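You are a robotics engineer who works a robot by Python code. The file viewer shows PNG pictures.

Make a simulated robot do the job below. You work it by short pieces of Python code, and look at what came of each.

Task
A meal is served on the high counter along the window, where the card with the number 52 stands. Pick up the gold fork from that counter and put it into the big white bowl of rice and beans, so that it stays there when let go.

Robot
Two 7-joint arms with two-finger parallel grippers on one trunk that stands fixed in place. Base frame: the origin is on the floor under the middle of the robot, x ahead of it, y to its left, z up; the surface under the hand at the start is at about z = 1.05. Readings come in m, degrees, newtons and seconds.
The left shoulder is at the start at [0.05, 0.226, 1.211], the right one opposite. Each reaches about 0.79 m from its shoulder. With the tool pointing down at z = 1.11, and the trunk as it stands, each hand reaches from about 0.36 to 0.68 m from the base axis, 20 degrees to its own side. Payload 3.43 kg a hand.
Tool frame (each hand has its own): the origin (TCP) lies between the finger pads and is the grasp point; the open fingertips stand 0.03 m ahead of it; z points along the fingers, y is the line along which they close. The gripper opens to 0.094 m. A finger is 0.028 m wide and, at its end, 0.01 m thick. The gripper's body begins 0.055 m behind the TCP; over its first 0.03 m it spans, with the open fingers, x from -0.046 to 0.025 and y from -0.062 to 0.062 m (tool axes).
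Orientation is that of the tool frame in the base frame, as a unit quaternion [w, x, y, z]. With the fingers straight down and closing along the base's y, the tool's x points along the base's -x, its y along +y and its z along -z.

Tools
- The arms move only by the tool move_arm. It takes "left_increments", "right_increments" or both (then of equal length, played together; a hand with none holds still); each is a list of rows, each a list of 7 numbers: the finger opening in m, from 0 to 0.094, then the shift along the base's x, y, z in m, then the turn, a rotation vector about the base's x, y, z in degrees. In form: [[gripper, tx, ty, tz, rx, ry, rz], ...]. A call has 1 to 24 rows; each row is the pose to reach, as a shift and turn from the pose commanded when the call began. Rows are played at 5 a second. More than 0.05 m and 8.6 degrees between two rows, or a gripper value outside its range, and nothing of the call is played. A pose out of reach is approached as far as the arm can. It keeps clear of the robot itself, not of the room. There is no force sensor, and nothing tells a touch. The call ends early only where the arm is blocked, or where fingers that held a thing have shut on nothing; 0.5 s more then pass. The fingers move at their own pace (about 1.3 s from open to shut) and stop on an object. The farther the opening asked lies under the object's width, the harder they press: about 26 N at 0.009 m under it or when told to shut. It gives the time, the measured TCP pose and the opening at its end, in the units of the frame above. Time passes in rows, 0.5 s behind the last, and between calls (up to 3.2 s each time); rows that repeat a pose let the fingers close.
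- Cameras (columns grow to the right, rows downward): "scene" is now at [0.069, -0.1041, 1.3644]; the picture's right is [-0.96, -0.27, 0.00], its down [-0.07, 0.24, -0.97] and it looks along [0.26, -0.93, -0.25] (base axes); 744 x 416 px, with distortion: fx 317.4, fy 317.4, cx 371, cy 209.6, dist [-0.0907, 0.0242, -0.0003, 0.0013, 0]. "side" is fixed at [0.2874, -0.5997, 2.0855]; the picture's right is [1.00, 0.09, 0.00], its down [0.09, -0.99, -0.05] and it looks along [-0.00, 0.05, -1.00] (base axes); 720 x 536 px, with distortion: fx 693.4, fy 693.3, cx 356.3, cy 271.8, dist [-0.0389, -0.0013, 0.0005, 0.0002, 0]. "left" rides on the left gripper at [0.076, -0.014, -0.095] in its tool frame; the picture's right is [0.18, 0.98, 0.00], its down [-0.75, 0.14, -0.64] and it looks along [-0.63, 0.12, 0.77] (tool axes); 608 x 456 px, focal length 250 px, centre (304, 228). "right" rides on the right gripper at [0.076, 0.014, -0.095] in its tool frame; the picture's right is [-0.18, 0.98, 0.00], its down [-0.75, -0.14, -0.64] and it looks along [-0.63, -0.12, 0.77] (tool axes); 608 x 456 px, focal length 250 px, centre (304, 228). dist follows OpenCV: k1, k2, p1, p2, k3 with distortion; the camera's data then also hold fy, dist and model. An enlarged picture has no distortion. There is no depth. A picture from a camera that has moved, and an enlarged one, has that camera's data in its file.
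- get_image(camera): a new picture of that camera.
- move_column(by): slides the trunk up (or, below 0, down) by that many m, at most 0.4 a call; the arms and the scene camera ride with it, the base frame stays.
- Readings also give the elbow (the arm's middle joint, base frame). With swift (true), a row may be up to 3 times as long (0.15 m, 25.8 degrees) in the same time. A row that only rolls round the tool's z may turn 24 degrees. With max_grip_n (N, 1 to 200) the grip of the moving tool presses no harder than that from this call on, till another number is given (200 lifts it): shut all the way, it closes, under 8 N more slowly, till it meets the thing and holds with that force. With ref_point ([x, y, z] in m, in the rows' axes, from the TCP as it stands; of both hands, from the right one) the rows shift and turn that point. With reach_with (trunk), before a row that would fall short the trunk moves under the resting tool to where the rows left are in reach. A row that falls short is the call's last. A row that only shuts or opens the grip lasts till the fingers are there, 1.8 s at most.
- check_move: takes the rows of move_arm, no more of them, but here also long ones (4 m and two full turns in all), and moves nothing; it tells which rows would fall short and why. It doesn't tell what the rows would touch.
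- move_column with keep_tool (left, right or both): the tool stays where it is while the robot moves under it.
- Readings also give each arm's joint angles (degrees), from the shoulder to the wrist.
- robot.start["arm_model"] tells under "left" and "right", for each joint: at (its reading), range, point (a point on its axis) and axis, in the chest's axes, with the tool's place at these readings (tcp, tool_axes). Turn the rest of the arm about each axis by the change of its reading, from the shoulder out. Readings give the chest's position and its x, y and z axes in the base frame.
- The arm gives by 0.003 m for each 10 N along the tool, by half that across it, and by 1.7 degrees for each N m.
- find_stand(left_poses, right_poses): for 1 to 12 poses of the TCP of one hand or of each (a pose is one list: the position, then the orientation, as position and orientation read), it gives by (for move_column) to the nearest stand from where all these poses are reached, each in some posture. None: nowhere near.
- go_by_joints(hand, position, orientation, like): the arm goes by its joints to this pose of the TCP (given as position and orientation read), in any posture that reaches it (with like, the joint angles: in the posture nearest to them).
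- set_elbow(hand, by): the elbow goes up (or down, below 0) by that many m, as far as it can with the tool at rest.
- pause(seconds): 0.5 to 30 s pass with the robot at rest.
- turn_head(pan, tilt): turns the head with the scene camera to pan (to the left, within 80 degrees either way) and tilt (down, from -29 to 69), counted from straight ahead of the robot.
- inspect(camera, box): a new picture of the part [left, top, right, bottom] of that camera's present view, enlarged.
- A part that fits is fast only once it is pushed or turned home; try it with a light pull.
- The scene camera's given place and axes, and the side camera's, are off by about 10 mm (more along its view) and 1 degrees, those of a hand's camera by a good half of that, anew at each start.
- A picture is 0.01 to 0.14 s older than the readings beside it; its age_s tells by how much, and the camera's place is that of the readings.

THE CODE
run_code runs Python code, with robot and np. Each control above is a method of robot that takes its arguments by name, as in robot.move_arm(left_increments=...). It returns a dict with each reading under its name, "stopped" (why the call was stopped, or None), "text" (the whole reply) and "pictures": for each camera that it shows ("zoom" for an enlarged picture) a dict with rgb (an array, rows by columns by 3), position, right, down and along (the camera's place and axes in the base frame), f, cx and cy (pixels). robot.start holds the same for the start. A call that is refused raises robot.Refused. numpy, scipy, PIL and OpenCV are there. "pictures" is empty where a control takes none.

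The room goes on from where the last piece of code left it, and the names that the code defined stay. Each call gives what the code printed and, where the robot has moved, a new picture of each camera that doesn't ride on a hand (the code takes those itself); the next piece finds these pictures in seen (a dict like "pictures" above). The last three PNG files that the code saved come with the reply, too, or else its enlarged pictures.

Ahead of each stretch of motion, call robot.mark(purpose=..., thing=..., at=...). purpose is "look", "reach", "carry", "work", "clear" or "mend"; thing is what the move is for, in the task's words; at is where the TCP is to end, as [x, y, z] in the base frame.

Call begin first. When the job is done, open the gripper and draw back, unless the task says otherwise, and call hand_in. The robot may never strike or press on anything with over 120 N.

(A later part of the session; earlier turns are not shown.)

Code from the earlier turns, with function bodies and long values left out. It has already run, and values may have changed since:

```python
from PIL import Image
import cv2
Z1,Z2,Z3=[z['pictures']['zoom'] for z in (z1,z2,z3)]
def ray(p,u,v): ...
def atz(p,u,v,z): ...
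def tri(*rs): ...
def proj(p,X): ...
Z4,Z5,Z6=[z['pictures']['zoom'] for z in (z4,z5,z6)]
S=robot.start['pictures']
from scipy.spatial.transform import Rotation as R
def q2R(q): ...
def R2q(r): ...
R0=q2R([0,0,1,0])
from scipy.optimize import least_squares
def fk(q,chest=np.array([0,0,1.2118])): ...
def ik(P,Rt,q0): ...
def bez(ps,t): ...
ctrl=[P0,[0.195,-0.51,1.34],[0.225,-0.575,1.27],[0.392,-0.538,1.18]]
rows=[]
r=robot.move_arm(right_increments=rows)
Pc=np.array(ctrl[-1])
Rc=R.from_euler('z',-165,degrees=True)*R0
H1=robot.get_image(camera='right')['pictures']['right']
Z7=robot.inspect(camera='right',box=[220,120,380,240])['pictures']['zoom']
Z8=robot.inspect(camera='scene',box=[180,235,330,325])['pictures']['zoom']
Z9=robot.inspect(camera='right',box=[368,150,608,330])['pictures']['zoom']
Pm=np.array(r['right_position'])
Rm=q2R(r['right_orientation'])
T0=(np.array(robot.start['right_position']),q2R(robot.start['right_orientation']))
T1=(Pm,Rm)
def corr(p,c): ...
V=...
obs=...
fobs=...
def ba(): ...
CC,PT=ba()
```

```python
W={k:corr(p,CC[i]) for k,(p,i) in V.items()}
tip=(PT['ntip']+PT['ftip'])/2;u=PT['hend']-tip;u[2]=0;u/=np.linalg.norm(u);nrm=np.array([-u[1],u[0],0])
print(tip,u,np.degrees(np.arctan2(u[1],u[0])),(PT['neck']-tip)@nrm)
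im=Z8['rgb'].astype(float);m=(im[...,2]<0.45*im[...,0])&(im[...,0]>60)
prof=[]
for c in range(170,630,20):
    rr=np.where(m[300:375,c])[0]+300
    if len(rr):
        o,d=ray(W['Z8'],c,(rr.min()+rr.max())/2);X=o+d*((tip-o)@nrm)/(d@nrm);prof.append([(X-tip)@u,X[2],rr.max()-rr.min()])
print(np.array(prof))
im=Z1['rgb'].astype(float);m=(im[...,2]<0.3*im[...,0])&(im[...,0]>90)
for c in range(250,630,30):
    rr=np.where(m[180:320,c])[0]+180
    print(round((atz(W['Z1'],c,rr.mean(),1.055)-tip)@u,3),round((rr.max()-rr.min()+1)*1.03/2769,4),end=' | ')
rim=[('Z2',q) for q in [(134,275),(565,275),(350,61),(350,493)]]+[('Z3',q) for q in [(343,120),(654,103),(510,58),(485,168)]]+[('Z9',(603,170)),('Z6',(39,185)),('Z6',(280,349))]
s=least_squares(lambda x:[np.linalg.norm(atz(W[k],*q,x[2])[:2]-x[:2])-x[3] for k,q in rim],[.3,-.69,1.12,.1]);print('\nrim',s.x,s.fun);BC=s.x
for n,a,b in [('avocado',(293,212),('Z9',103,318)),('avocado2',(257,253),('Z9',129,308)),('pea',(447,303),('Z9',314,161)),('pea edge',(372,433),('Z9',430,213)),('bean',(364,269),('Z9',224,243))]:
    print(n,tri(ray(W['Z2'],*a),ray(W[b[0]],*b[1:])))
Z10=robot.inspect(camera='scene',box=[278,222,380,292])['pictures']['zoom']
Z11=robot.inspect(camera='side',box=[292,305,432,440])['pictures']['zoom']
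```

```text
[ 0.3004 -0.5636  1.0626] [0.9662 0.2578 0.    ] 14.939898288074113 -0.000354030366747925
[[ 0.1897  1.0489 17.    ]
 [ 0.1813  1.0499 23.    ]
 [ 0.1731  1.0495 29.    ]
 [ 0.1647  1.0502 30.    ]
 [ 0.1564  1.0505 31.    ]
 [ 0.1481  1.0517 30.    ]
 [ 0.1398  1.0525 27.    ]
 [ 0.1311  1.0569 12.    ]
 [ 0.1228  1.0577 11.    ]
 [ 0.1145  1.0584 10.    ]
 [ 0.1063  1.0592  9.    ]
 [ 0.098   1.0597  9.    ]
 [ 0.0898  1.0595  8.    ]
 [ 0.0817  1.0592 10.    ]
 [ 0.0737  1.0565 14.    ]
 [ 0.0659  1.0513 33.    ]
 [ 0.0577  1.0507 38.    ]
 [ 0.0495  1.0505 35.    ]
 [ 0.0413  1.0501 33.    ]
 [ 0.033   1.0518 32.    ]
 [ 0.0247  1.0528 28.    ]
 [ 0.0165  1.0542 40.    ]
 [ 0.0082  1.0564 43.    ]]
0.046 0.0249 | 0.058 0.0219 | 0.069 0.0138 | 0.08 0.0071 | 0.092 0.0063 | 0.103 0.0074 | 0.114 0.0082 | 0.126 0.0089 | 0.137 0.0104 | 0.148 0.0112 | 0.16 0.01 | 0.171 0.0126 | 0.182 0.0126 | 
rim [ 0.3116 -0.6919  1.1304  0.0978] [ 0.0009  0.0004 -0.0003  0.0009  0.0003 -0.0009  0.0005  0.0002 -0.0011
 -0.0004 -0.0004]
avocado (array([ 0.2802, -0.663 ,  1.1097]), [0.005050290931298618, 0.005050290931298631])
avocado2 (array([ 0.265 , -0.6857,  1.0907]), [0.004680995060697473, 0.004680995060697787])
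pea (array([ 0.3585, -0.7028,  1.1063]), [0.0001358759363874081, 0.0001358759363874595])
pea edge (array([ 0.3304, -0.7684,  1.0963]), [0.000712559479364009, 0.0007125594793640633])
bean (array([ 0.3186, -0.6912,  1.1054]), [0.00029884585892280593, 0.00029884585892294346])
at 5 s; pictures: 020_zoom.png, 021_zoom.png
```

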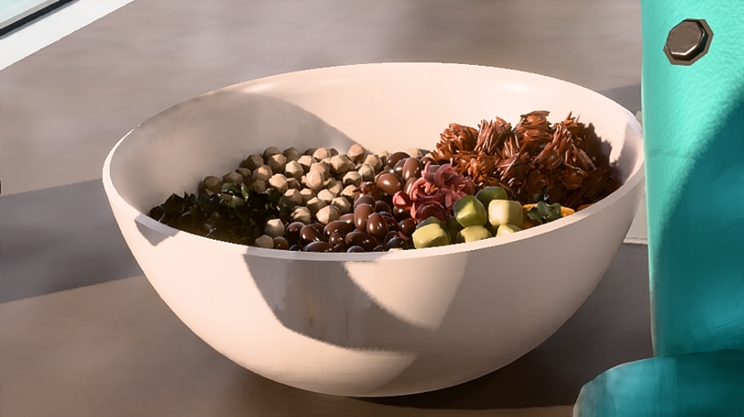

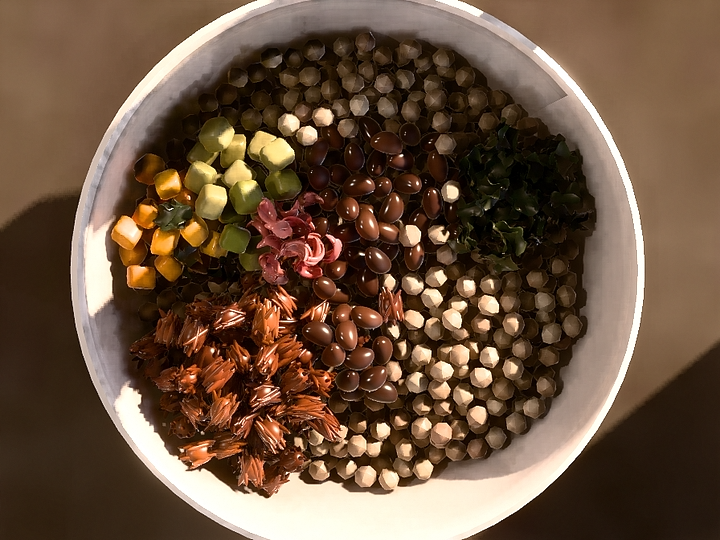

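```python
def mkrows(poses):
    return [[float(g),*(np.array(P)-Pc).tolist(),*(Rt*Rc.inv()).as_rotvec(degrees=True).tolist()] for g,P,Rt in poses]
def go(poses,**kw):
    global Pc,Rc
    r=robot.move_arm(right_increments=mkrows(poses),**kw)
    Pc=np.array(poses[-1][1]);Rc=poses[-1][2]
    print(r['stopped'],r['time'],r['right_position'],r['right_orientation'],r['right_width'],r['right_joint angles'],r['right_elbow'])
    return r
G=np.array([0.397,-0.5372,1.0815])
poses=[(0.04-0.012*min(1,a*1.2),Pc+(G-Pc)*a,Rc) for a in (0.14,0.38,0.62,0.82,0.95,1.0)]
robot.mark(purpose='reach',thing='gold fork',at=G.tolist())
r2=go(poses)
Z12=robot.inspect(camera='right',box=[200,90,400,260])['pictures']['zoom']
Z13=robot.inspect(camera='scene',box=[195,260,325,335])['pictures']['zoom']
```

```text
None 6.4 [0.3961, -0.5377, 1.0837] [0.0, 0.992, 0.129, -0.001] 0.0279 [-19.7, 127.5, -9.6, 84.2, -47.9, 66.8, -26.2] [0.1303, -0.4697, 1.3741]
at 6 s; pictures: scene, side, 023_zoom.png, 024_zoom.png
```

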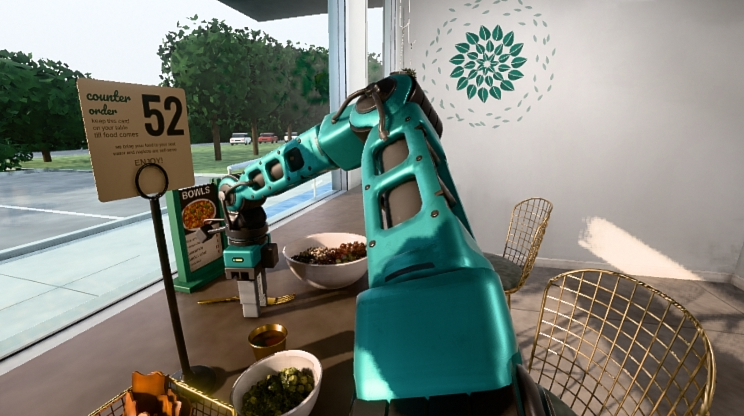

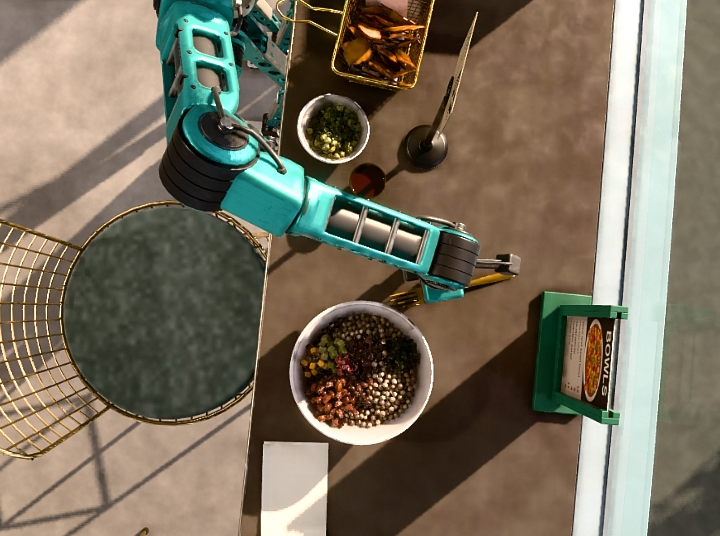

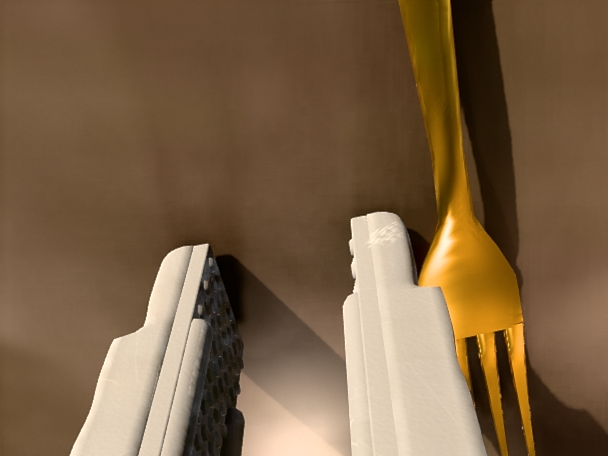

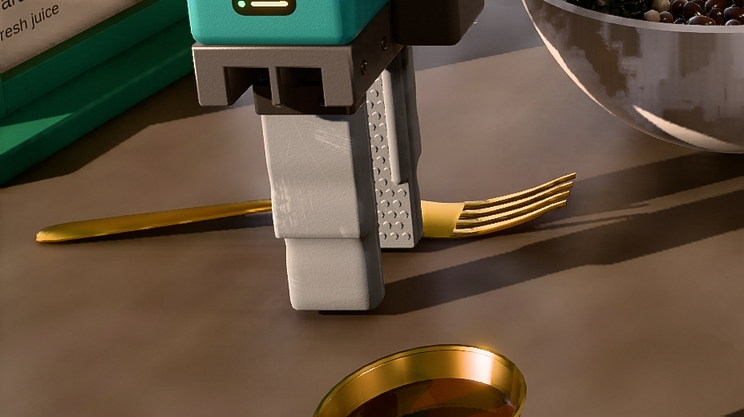

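```python
a=robot.get_image(camera='right');H2=a['pictures']['right'];print(a['text'])
Image.fromarray(H2['rgb']).resize((1216,912),Image.LANCZOS).save('h2.png')
Z14=robot.inspect(camera='side',box=[370,230,530,350])['pictures']['zoom']
Z15=robot.inspect(camera='scene',box=[190,260,320,335])['pictures']['zoom']
Image.fromarray(Z14['rgb']).save('z14.png');Image.fromarray(Z15['rgb']).save('z15.png')
```

```text
taken
at 6 s; pictures: h2.png, z14.png, z15.png
```

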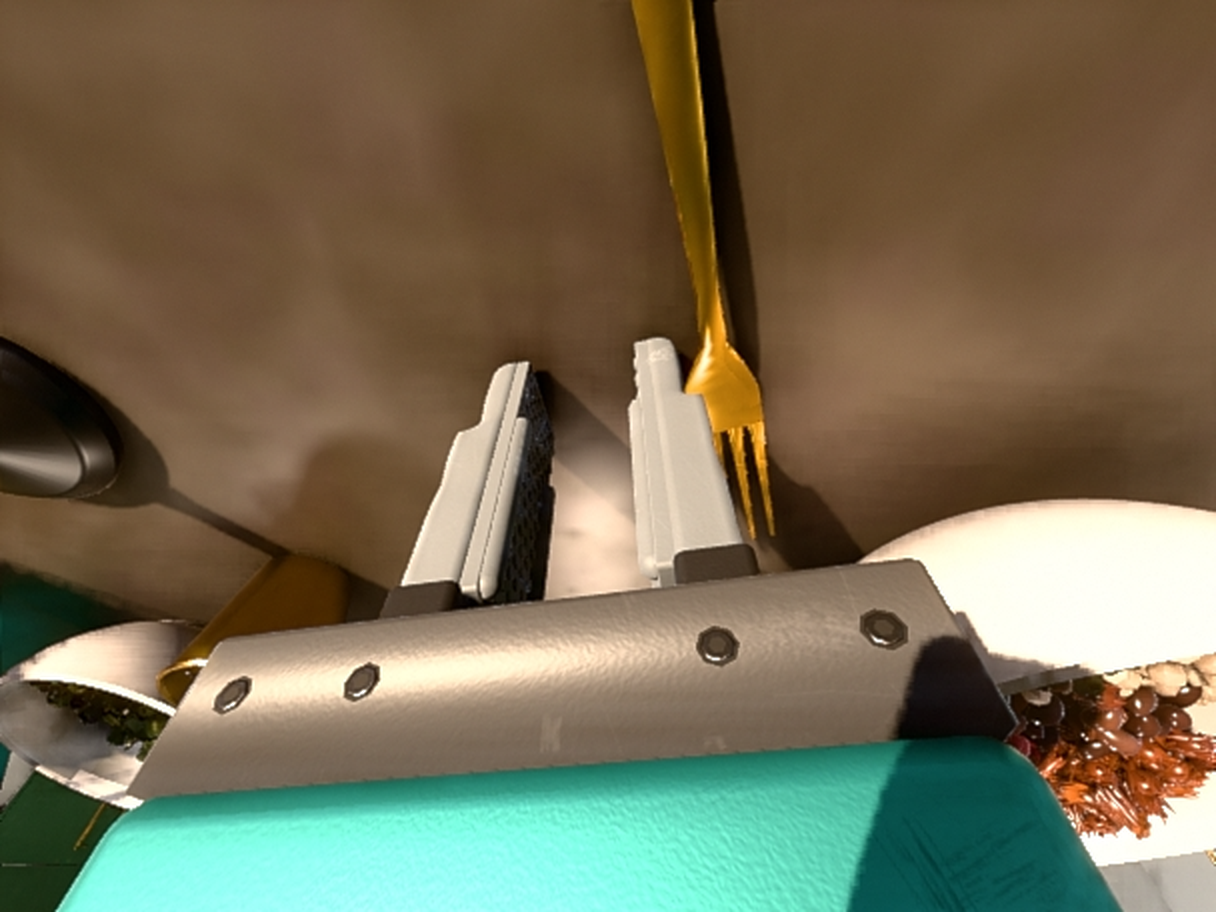

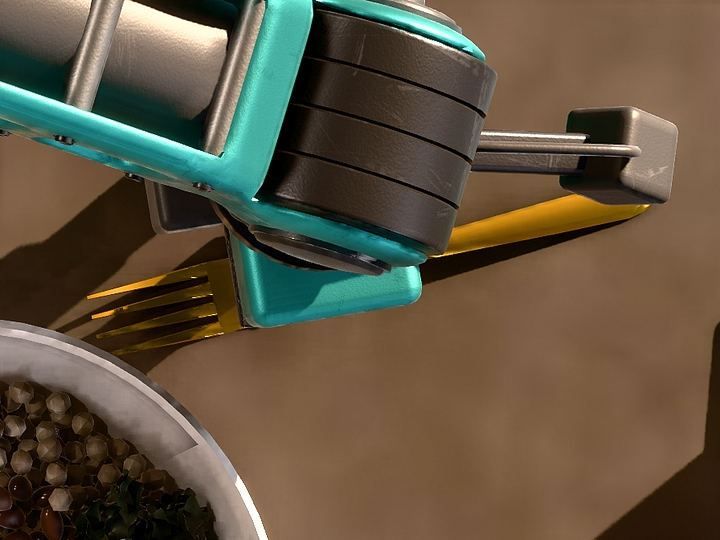

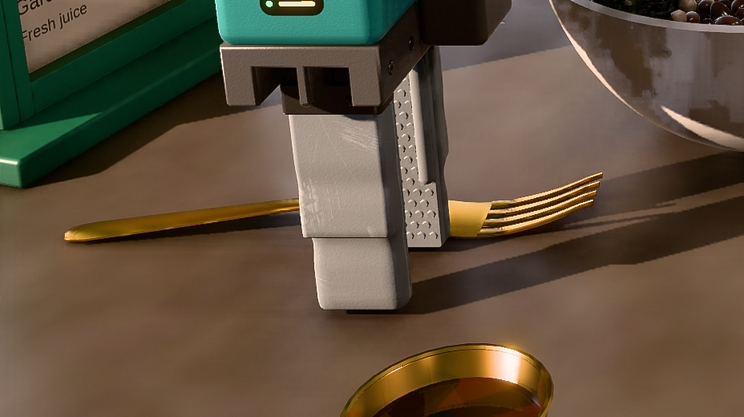

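```python
V.update({'Z12':(Z12,2),'H2':(H2,2),'Z14':(Z14,0),'Z15':(Z15,1)})
T2=(np.array(r2['right_position']),q2R(r2['right_orientation']))
obs.update({'ntip2':{'Z14':(87,297),'Z15':(594,204)},'ftip2':{'Z14':(106,355),'Z15':(603,174),'H2':(386,268)},'froot2':{'Z14':(223,334),'Z15':(491,203),'Z12':(523,321)},'hend2':{'Z14':(651,200),'Z15':(64,237)},
 'menuTopNear':{'S':(627,308),'C':(168,190)},'menuTopFar':{'S':(618,423),'C':(219,178)}})
fobs+=[('Z12',T2,.0279,1,-1,(208,244)),('Z12',T2,.0279,1,1,(351,217)),('Z15',T2,.0279,-1,1,(442,247))]
CC,PT=ba();W={k:corr(p,CC[i]) for k,(p,i) in V.items()}
tip2=(PT['ntip2']+PT['ftip2'])/2;u2=PT['hend2']-tip2;u2[2]=0;print(np.linalg.norm(u2));u2/=np.linalg.norm(u2)
print(tip2,np.degrees(np.arctan2(u2[1],u2[0])),tip2+0.1*u2)
n2=atz(W['Z12'],455,214,1.0594);h2=atz(W['H2'],331.5,0,1.053);print(n2,h2,np.degrees(np.arctan2(*(h2-n2)[1::-1])),n2+0.024*u2)
```

```text
menuTopFar C [-3.3755 -0.2254]
finger Z7 [ 0.4955 -1.7524]
finger Z7 [1.9783 0.4758]
finger Z7 [ 1.6721 -1.9369]
finger Z6 [-2.2399 -0.1953]
finger Z6 [-2.5827 -2.0113]
finger H0 [-3.3794  1.02  ]
finger Z8 [0.493  0.6135]
finger Z8 [ 0.2161 -0.4713]
finger Z5 [2.023  0.0199]
finger Z5 [-0.5141 -0.4883]
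finger Z12 [0.3    4.4532]
finger Z12 [-2.0368  6.5558]
finger Z15 [ 0.4464 -0.0375]
[[-0.003   0.0076  0.0005  0.001   0.0104 -0.0002]
 [ 0.0099 -0.0009 -0.0022  0.0143 -0.0003 -0.0036]
 [ 0.0064 -0.004  -0.0005 -0.0081 -0.0053  0.0081]] [-0.0006  0.0009 -0.    ]
ntip [ 0.2977 -0.5538  1.063 ] [0.0008 0.0006 0.0012]
ftip [ 0.3028 -0.573   1.0634] [0.0008 0.0007 0.0012]
nroot [ 0.3376 -0.541   1.0521] [0.0007 0.0005 0.0012]
froot [ 0.3438 -0.5647  1.0518] [0.0007 0.0006 0.0013]
hend [ 0.4865 -0.5144  1.0485] [0.0012 0.001  0.0016]
neck [ 0.374  -0.5442  1.0598] [0.0006 0.0005 0.0013]
sauce [ 0.2943 -0.4234  1.0982] [0.0014 0.0013 0.0022]
cardTL [ 0.3843 -0.3029  1.4169] [0.0029 0.003  0.0017]
cardBR [ 0.368  -0.4068  1.3046] [0.0019 0.0021 0.0015]
pea1 [ 0.3408 -0.6647  1.1061] [0.0012 0.0014 0.0019]
pea2 [ 0.3279 -0.6817  1.1047] [0.0013 0.0015 0.0019]
meat [ 0.324  -0.707   1.1032] [0.0014 0.0017 0.002 ]
ntip2 [ 0.3426 -0.5838  1.062 ] [0.0008 0.0009 0.0013]
ftip2 [ 0.3498 -0.6023  1.0634] [0.001  0.0009 0.0012]
froot2 [ 0.3895 -0.5913  1.0514] [0.0007 0.0008 0.0011]
hend2 [ 0.5291 -0.5331  1.0472] [0.0015 0.0013 0.0018]
menuTopNear [ 0.617  -0.5768  1.2584] [0.0036 0.0035 0.0048]
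menuTopFar [ 0.6141 -0.7138  1.2638] [0.0038 0.0041 0.0058]
0.19238688679402538
[ 0.3462 -0.593   1.0627] 18.13242207450204 [ 0.4413 -0.5619  1.0627]
[ 0.4191 -0.5682  1.0594] [ 0.4826 -0.5472  1.053 ] 18.28798216290373 [ 0.4419 -0.5607  1.0594]
at 6 s; pictures: none, as the robot has not moved
```

```python
G2=np.array([0.4420,-0.5606,1.0802]);Rg=R.from_euler('z',-161.8,degrees=True)*R0
A=Pc.copy();poses=[]
for a,dz,g in [(0,.012,.028),(0.02,.028,.028),(0.3,.038,.032),(0.7,.038,.036),(0.98,.028,.036),(1,.014,.036),(1,.004,.036),(1,0,.036)]:
    poses.append((g,A+(G2-A)*a+[0,0,dz],R.from_euler('z',-165+3.2*a,degrees=True)*R0))
robot.mark(purpose='mend',thing='gold fork',at=G2.tolist())
r3=go(poses)
Z16=robot.inspect(camera='right',box=[200,90,400,290])['pictures']['zoom']
Z17=robot.inspect(camera='scene',box=[190,260,320,335])['pictures']['zoom']
```

```text
None 8.5 [0.4416, -0.5609, 1.0806] [0.0, 0.988, 0.157, -0.001] 0.0361 [-35.9, 128.5, 1.6, 67.5, -43.6, 70.7, -35.6] [0.1765, -0.4607, 1.3551]
at 8 s; pictures: scene, side, 030_zoom.png, 031_zoom.png
```

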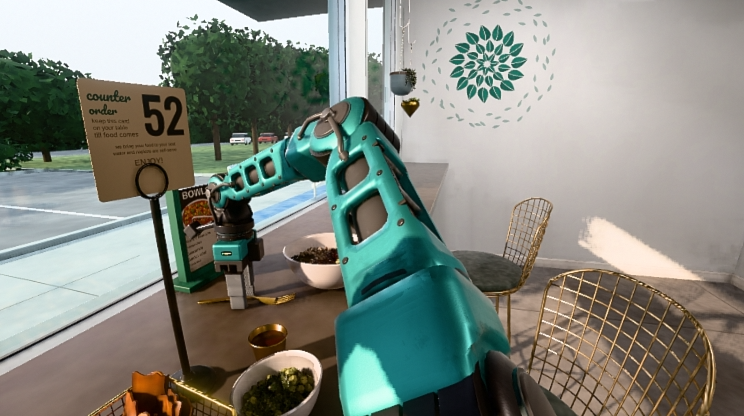

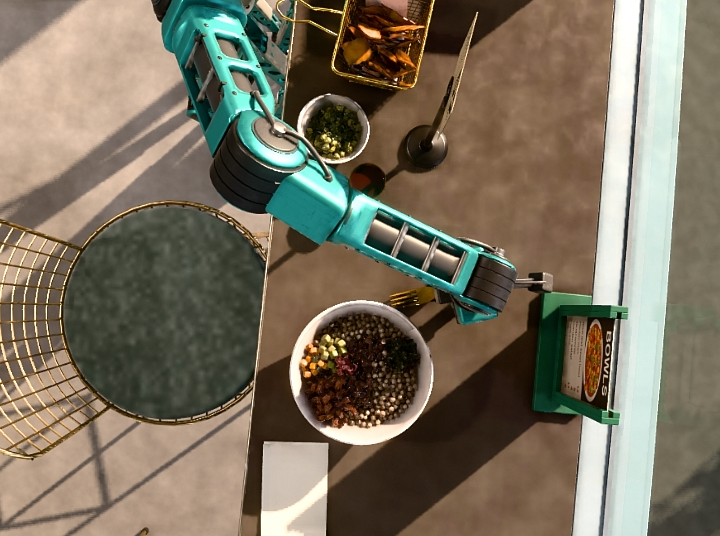

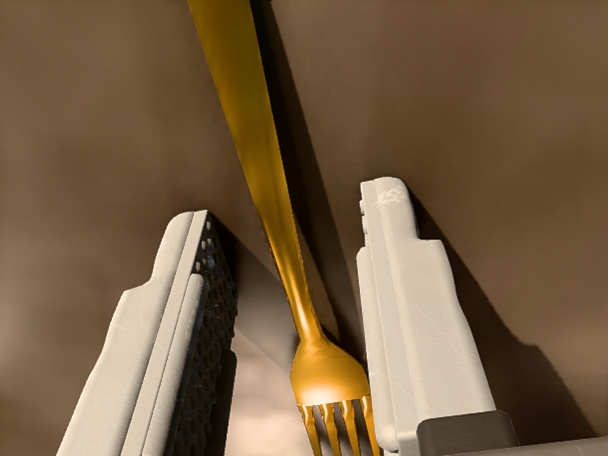

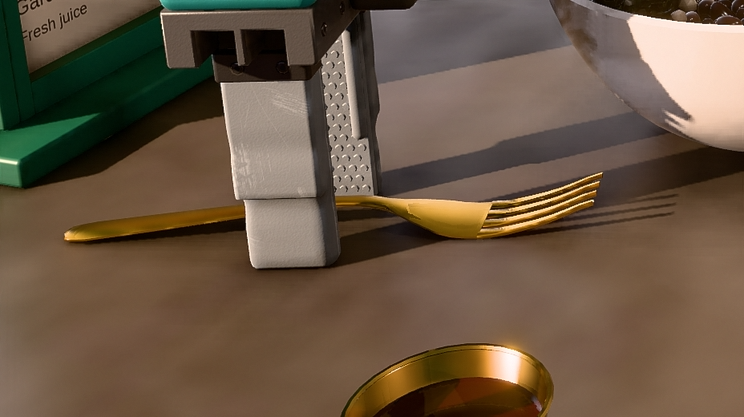

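```python
s=least_squares(lambda x:[np.linalg.norm(atz(W[k],*q,x[2])[:2]-x[:2])-x[3] for k,q in rim],[.3,-.69,1.12,.1]);BC=s.x;print(BC)
W11=corr(Z11,CC[0])
for a,b in [((288,125),(73,297)),((307,134),(89,292)),((323,117),(74,281))]: print(tri(ray(W11,*a),ray(W['Z9'],*b)))
print('avocado edge',atz(W11,300,175,1.115),'onion',atz(W11,342,248,1.11),'meat',atz(W11,340,430,1.11),'rice edge',atz(W11,330,35,1.095))
FK=np.array([[-.1,.01,.018],[-.1,-.01,.018],[-.08,0,.027],[-.057,.0125,.0316],[-.057,-.0125,.0316],[-.04,0,.031],[0,0,.023],[.04,0,.026],[.068,0,.030],[.092,0,.032],[0,.02,.03],[0,-.02,.03]])
def Rhand(yaw,tilt): return R.from_euler('z',yaw,degrees=True)*R0*R.from_euler('y',tilt,degrees=True)
Rf=Rhand(-255,12);d=np.array([np.cos(np.radians(105)),np.sin(np.radians(105)),0]);side=np.array([d[1],-d[0],0])
tipT=np.r_[BC[:2],0]+0.074*d+0.006*side
Pf=tipT-Rf.apply([-.1,0,.018]);Pf[2]=1.107-Rf.apply([-.057,0,.0316])[2]
print(Pf);print(Pf+Rf.apply(FK))
Ph=Pf+[0,0,0.028]-0.003*d
cc=[G2,G2+[0.012,0.02,0.14],[0.40,-0.67,1.235],Ph]
N=16
w=np.ones(N);w[:2]=[.4,.8];w[-3:]=[.9,.65,.3];tt=np.cumsum(w)/w.sum()
w=np.ones(N);w[:3]=[0,.4,.8];w[-3:]=[.85,.55,.25];ta=np.cumsum(w)/w.sum()
carry=[(0.0,bez(cc,t),Rhand(-161.8-93.2*a,12*np.clip((a-.3)/.7,0,1))) for t,a in zip(tt,ta)]
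for g,P,Rt in carry:
    X=P+Rt.apply(FK);rr=np.linalg.norm(X[:,:2]-BC[:2],axis=1)
    print(P,'rim dist',np.hypot(rr-BC[3],X[:,2]-BC[2]).min().round(3),'low',X[:,2].min().round(3),'cam',P+Rt.apply([.076,.014,-.095]))
print(robot.check_move(right_increments=mkrows(carry+[(0,Pf,Rf),(0.03,Pf+[0,0.015,.1],Rf)]))['text'])
```

```text
[ 0.3112 -0.6917  1.131   0.0977]
(array([ 0.2815, -0.6471,  1.1028]), [0.00034348236860992464, 0.00034348236861017314])
(array([ 0.2887, -0.6498,  1.1063]), [0.0001030122577055568, 0.00010301225770551204])
(array([ 0.2936, -0.643 ,  1.1051]), [0.0003171425647107504, 0.0003171425647105144])
avocado edge [ 0.2875 -0.6638  1.115 ] onion [ 0.3046 -0.6881  1.11  ] meat [ 0.3098 -0.7511  1.11  ] rice edge [ 0.2936 -0.6144  1.095 ]
[ 0.3222 -0.7096  1.1498]
[[ 0.2882 -0.6213  1.1114]
 [ 0.3075 -0.6161  1.1114]
 [ 0.3034 -0.6394  1.1067]
 [ 0.2974 -0.6653  1.107 ]
 [ 0.3215 -0.6588  1.107 ]
 [ 0.3137 -0.678   1.1111]
 [ 0.3234 -0.7142  1.1273]
 [ 0.3337 -0.7526  1.1326]
 [ 0.341  -0.7798  1.1346]
 [ 0.3472 -0.8029  1.1376]
 [ 0.3045 -0.7208  1.1204]
 [ 0.3431 -0.7104  1.1204]]
[ 0.4429 -0.5592  1.0919] rim dist 0.057 low 1.06 cam [ 0.5194 -0.5488  1.1869]
[ 0.4437 -0.5586  1.1134] rim dist 0.036 low 1.081 cam [ 0.5207 -0.552   1.2084]
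[ 0.4429 -0.5613  1.137 ] rim dist 0.017 low 1.105 cam [ 0.5202 -0.5626  1.232 ]
[ 0.4404 -0.5674  1.157 ] rim dist 0.018 low 1.125 cam [ 0.5169 -0.5784  1.252 ]
[ 0.4362 -0.5764  1.1736] rim dist 0.031 low 1.142 cam [ 0.5107 -0.597   1.2686]
[ 0.4304 -0.5878  1.1869] rim dist 0.033 low 1.155 cam [ 0.5009 -0.6175  1.2825]
[ 0.423  -0.6011  1.197 ] rim dist 0.036 low 1.164 cam [ 0.4871 -0.6387  1.2943]
[ 0.4142 -0.6157  1.2039] rim dist 0.038 low 1.169 cam [ 0.4711 -0.6601  1.303 ]
[ 0.4041 -0.6313  1.208 ] rim dist 0.042 low 1.172 cam [ 0.4529 -0.6811  1.3086]
[ 0.3927 -0.6471  1.2091] rim dist 0.041 low 1.172 cam [ 0.4331 -0.7012  1.3113]
[ 0.3802 -0.6628  1.2075] rim dist 0.039 low 1.169 cam [ 0.4119 -0.7198  1.3112]
[ 0.3666 -0.6779  1.2033] rim dist 0.04 low 1.164 cam [ 0.3895 -0.7363  1.3084]
[ 0.3521 -0.6917  1.1965] rim dist 0.032 low 1.156 cam [ 0.3662 -0.7504  1.3031]
[ 0.3383 -0.7027  1.1884] rim dist 0.026 low 1.147 cam [ 0.3453 -0.7606  1.2961]
[ 0.3279 -0.7096  1.1813] rim dist 0.026 low 1.139 cam [ 0.3304 -0.7665  1.2897]
[ 0.323  -0.7124  1.1778] rim dist 0.026 low 1.135 cam [ 0.3236 -0.7688  1.2865]
every row is in reach
at 8 s; pictures: scene, side
```

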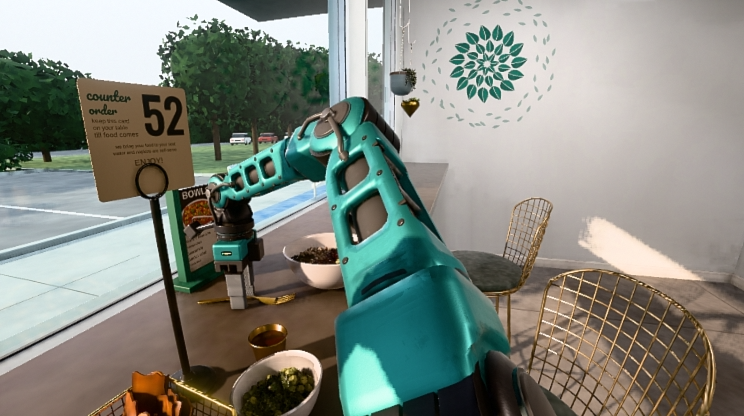

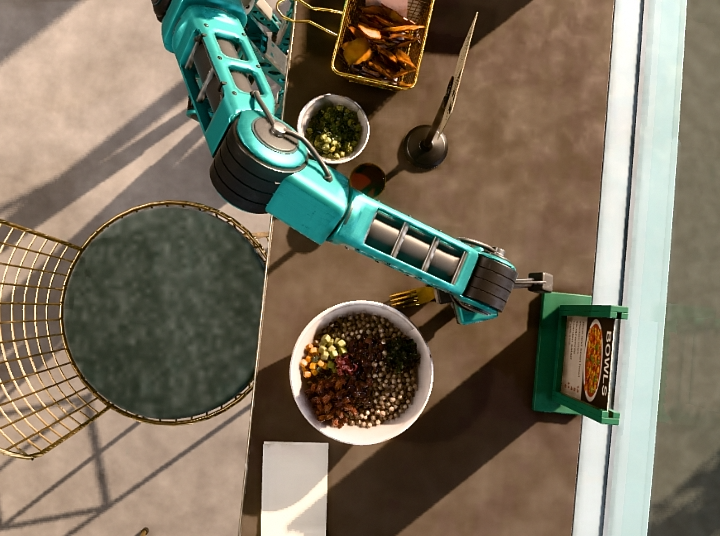

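```python
robot.mark(purpose='reach',thing='gold fork',at=G2.tolist())
r4=go([(0.0,Pc,Rc)])
Z18=robot.inspect(camera='right',box=[200,90,400,290])['pictures']['zoom']
Z19=robot.inspect(camera='scene',box=[190,260,320,335])['pictures']['zoom']
```

```text
None 9.4 [0.4416, -0.5608, 1.0807] [0.0, 0.988, 0.157, -0.001] 0.0067 [-35.8, 128.5, 1.6, 67.5, -43.6, 70.7, -35.6] [0.1765, -0.4607, 1.3551]
at 9 s; pictures: scene, side, 036_zoom.png, 037_zoom.png
```

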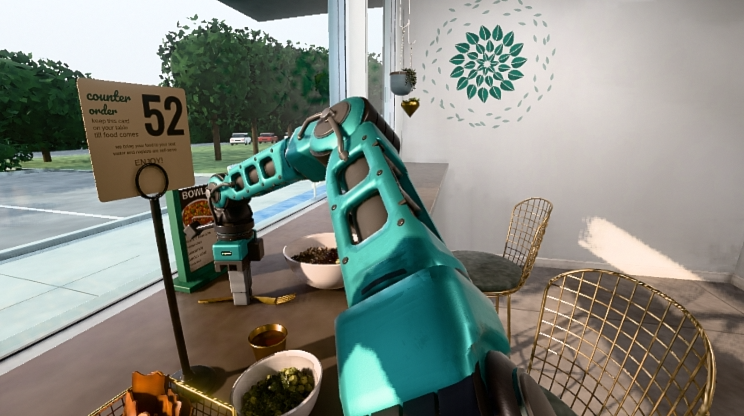

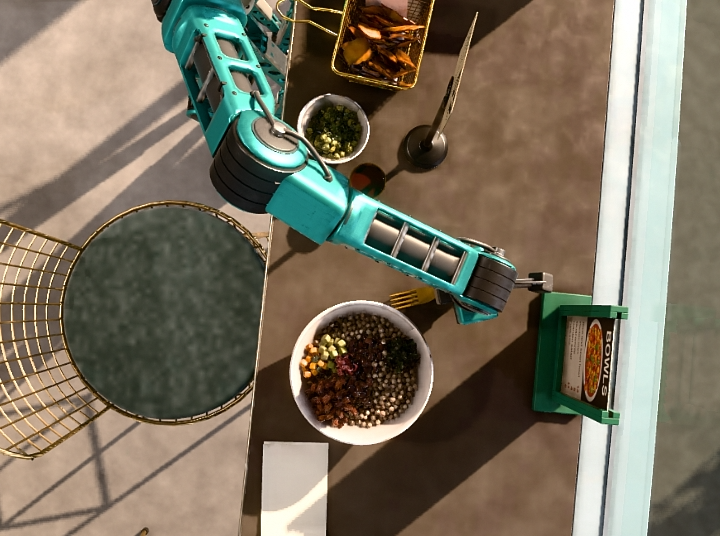

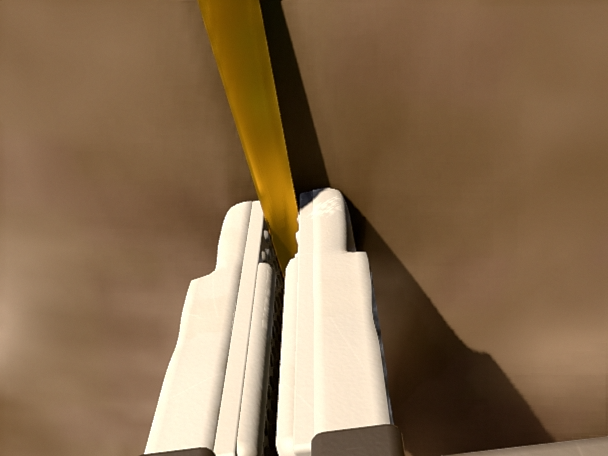

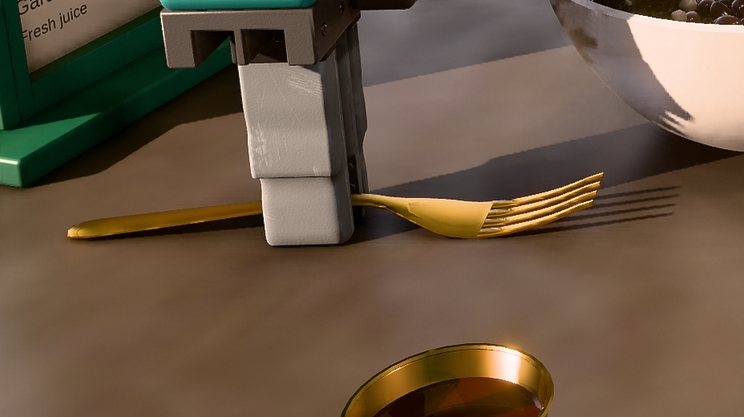

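```python
cc=[G2,G2+[0.014,0.04,0.14],[0.40,-0.67,1.235],Ph]
carry=[(0.0,bez(cc,t),Rhand(-161.8-93.2*a,12*np.clip((a-.3)/.7,0,1))) for t,a in zip(tt,ta)]
robot.mark(purpose='carry',thing='gold fork',at=Pf.tolist())
r5=go(carry)
H3=robot.get_image(camera='right')['pictures']['right']
Z20=robot.inspect(camera='scene',box=[270,200,400,300])['pictures']['zoom']
Z21=robot.inspect(camera='side',box=[270,280,460,470])['pictures']['zoom']
Image.fromarray(H3['rgb']).resize((1216,912),Image.LANCZOS).save('h3.png')
Image.fromarray(Z20['rgb']).save('z20.png');Image.fromarray(Z21['rgb']).save('z21.png')
```

```text
None 13.0 [0.3219, -0.7132, 1.1791] [0.063, 0.789, -0.605, 0.082] 0.0067 [-13.1, 130.6, -31.3, 58.0, -37.8, 70.9, 32.3] [0.1096, -0.4607, 1.3927]
at 13 s; pictures: scene, side, h3.png, z20.png, z21.png
```

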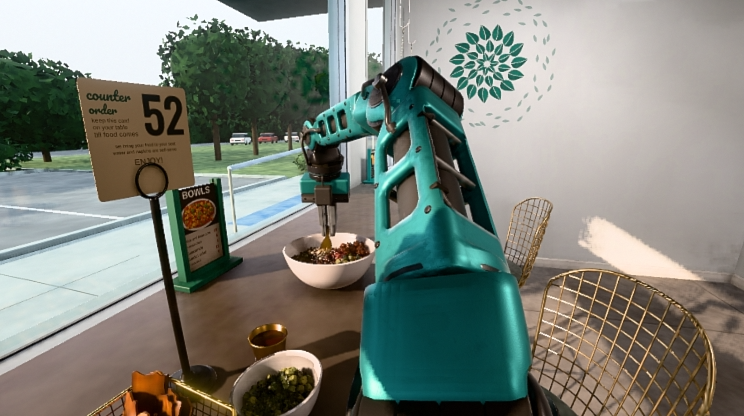

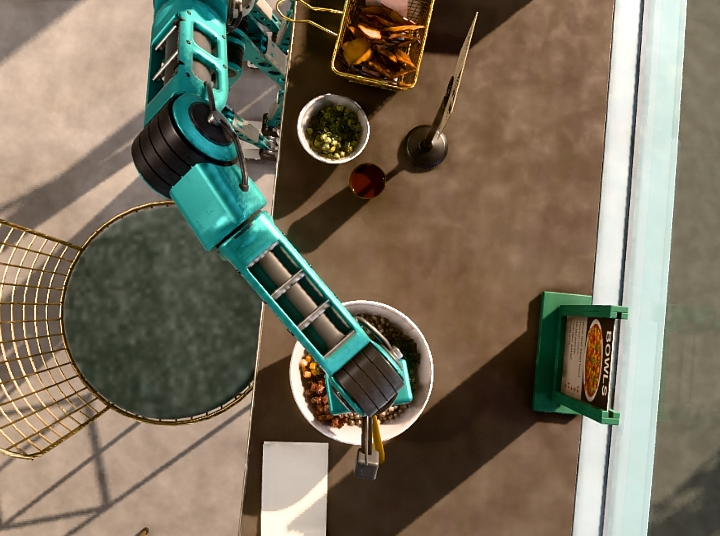

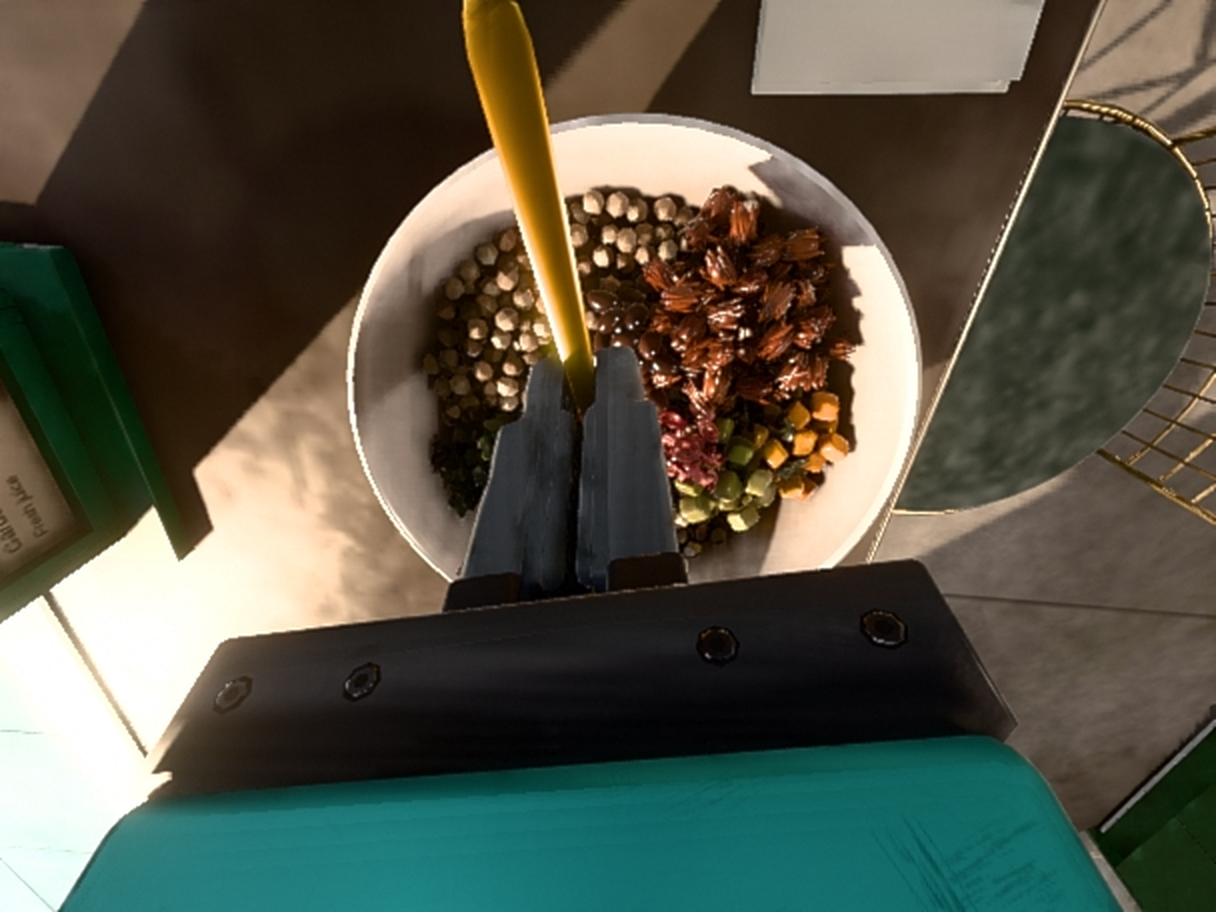

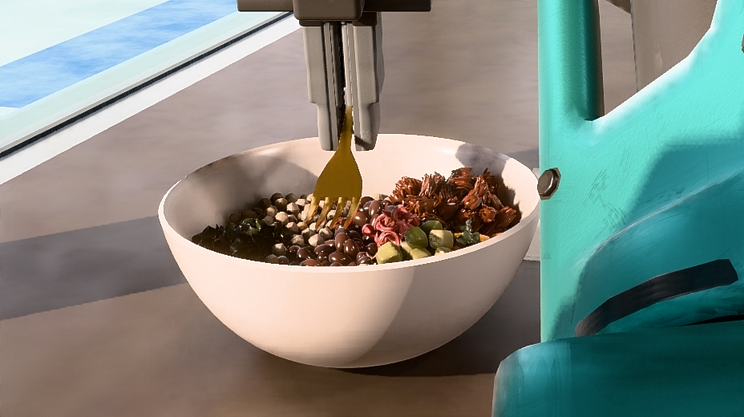

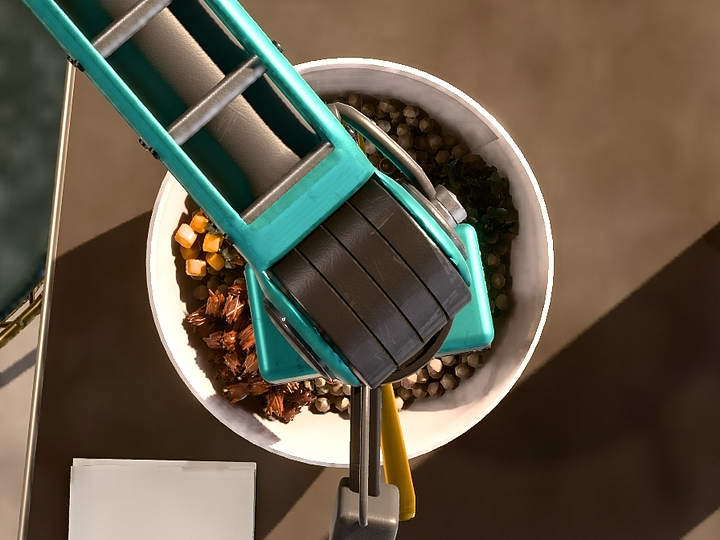

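```python
T3=(np.array(r5['right_position']),q2R(r5['right_orientation']))
Z22=robot.inspect(camera='scene',box=[300,222,356,262])['pictures']['zoom']
W22=corr(Z22,CC[1]);W3=corr(H3,CC[2]);W21=corr(Z21,CC[0])
FM=np.array([[-.1,.01,.018],[-.1,-.01,.018],[-.058,.0122,.029],[-.058,-.0122,.029],[-.024,0,.021],[.092,0,.031]])
X=T3[0]+T3[1].apply(FM);print(X)
def overlay(Wc,pts,name,sc=1):
    im=cv2.resize(Wc['rgb'].copy(),None,fx=sc,fy=sc,interpolation=cv2.INTER_CUBIC)
    for x in pts:
        p=proj(Wc,x)*sc;cv2.circle(im,(int(p[0]),int(p[1])),2,(0,255,255),-1)
    Image.fromarray(im).save(name)
ring=[[BC[0]+BC[3]*np.cos(a),BC[1]+BC[3]*np.sin(a),BC[2]] for a in np.linspace(0,6.28,40)]
overlay(W22,list(X)+ring,'o1.png',1.5);overlay(W3,list(X)+ring,'o2.png',1.5);overlay(W21,list(X)+ring,'o3.png')
```

```text
[[ 0.2878 -0.6249  1.1409]
 [ 0.3071 -0.6197  1.1409]
 [ 0.2969 -0.6673  1.1388]
 [ 0.3205 -0.661   1.1388]
 [ 0.3169 -0.6947  1.1536]
 [ 0.3469 -0.8063  1.1677]]
at 13 s; pictures: o1.png, o2.png, o3.png
```

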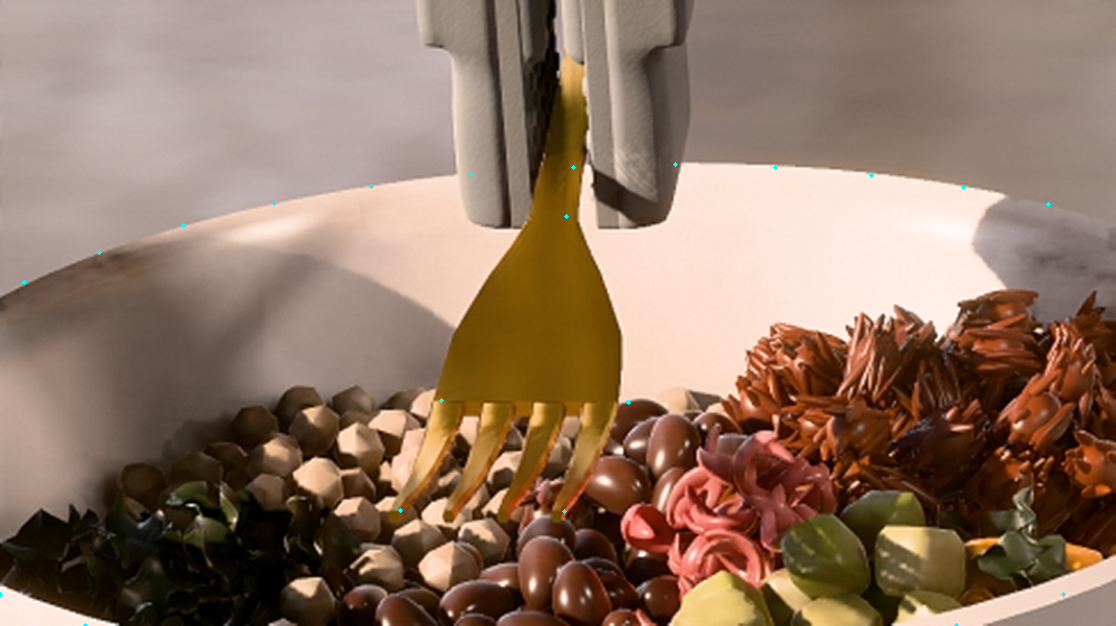

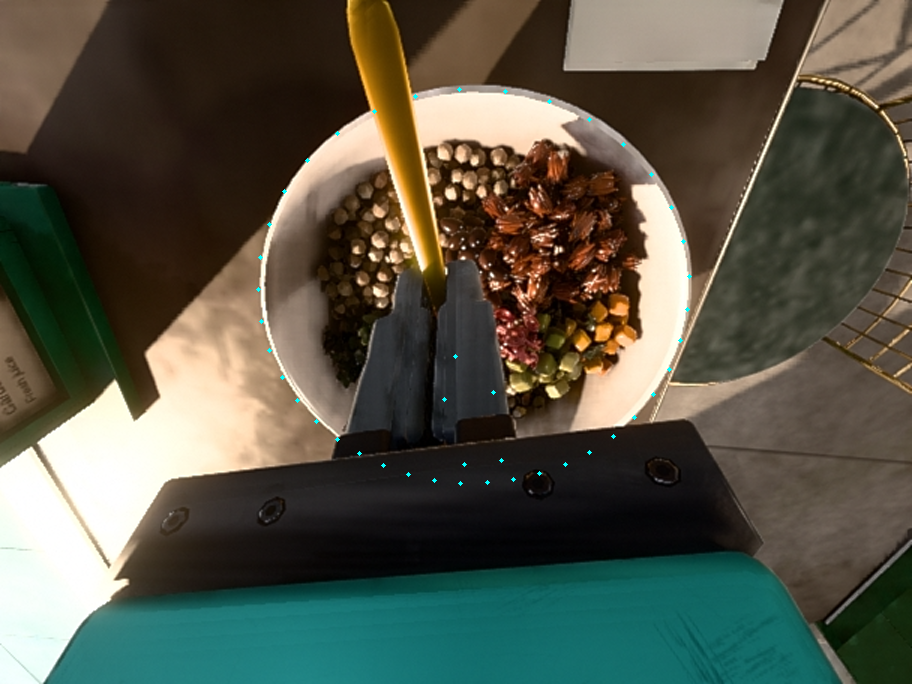

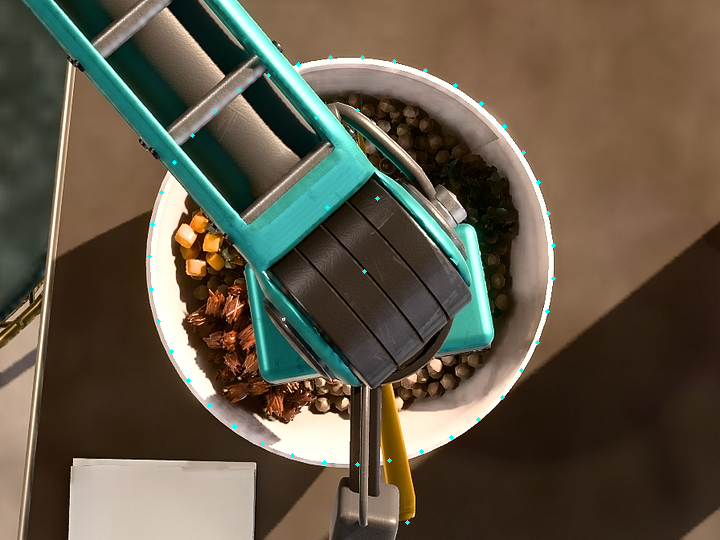

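```python
Pf2=Pf+[0,0.001,-0.001]
A=Pc.copy()
robot.mark(purpose='carry',thing='gold fork',at=Pf2.tolist())
r6=go([(0.0,A+(Pf2-A)*a,Rf) for a in (0.25,0.6,0.87,1.0)])
Z23=robot.inspect(camera='scene',box=[278,222,380,292])['pictures']['zoom']
Z24=robot.inspect(camera='right',box=[130,0,500,310])['pictures']['zoom']
```

```text
None 14.1 [0.3223, -0.7086, 1.1495] [0.063, 0.79, -0.605, 0.082] 0.0067 [-12.7, 129.6, -32.7, 62.6, -38.8, 66.1, 34.3] [0.1069, -0.4689, 1.387]
at 14 s; pictures: scene, side, 046_zoom.png, 047_zoom.png
```

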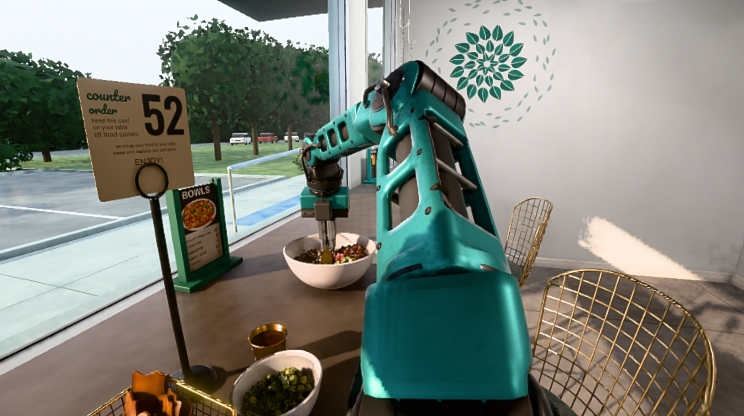

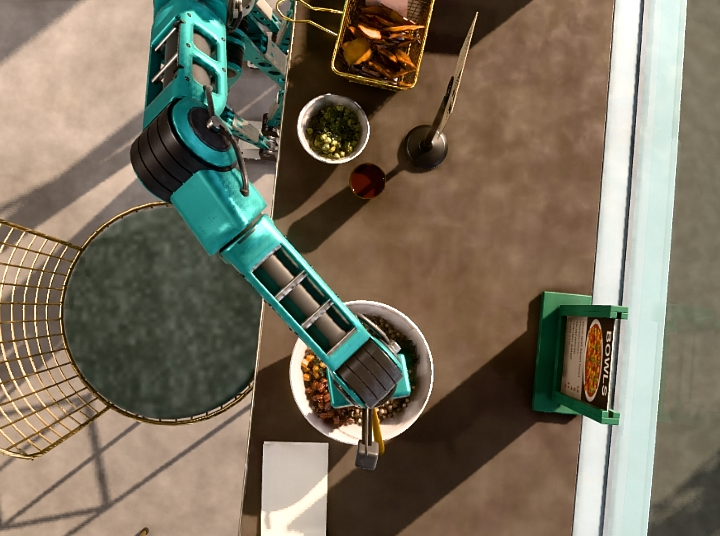

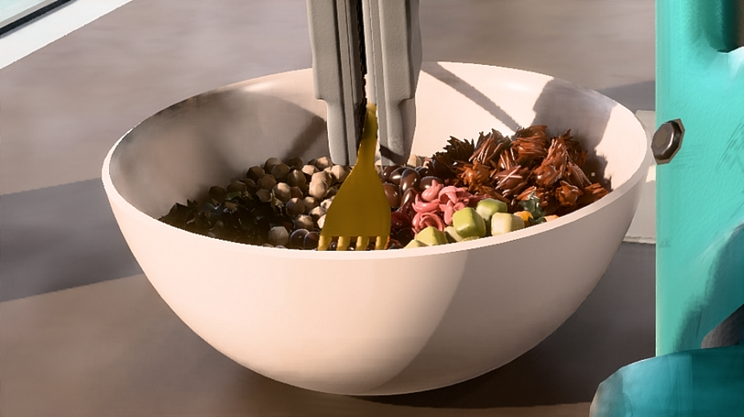

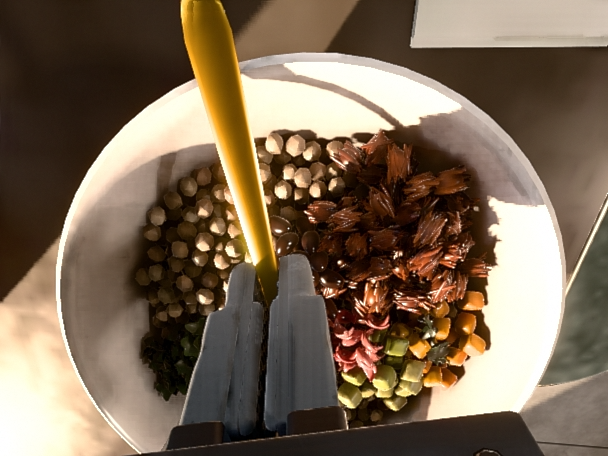

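```python
Z25=robot.inspect(camera='side',box=[292,305,432,440])['pictures']['zoom']
Z26=robot.inspect(camera='scene',box=[278,222,380,292])['pictures']['zoom']
Z27=robot.inspect(camera='scene',box=[300,222,356,262])['pictures']['zoom']
Image.fromarray(np.hstack([Z11['rgb'],Z25['rgb']])).save('c1.png')
Image.fromarray(np.vstack([np.hstack([Z10['rgb'],Z26['rgb']]),np.hstack([Z22['rgb'],Z27['rgb']])])).save('c2.png')
T4=(np.array(r6['right_position']),q2R(r6['right_orientation']))
overlay(corr(Z26,CC[1]),list(T4[0]+T4[1].apply(FM))+ring,'o1.png',1.5)
```

```text
at 14 s; pictures: c1.png, c2.png, o1.png
```

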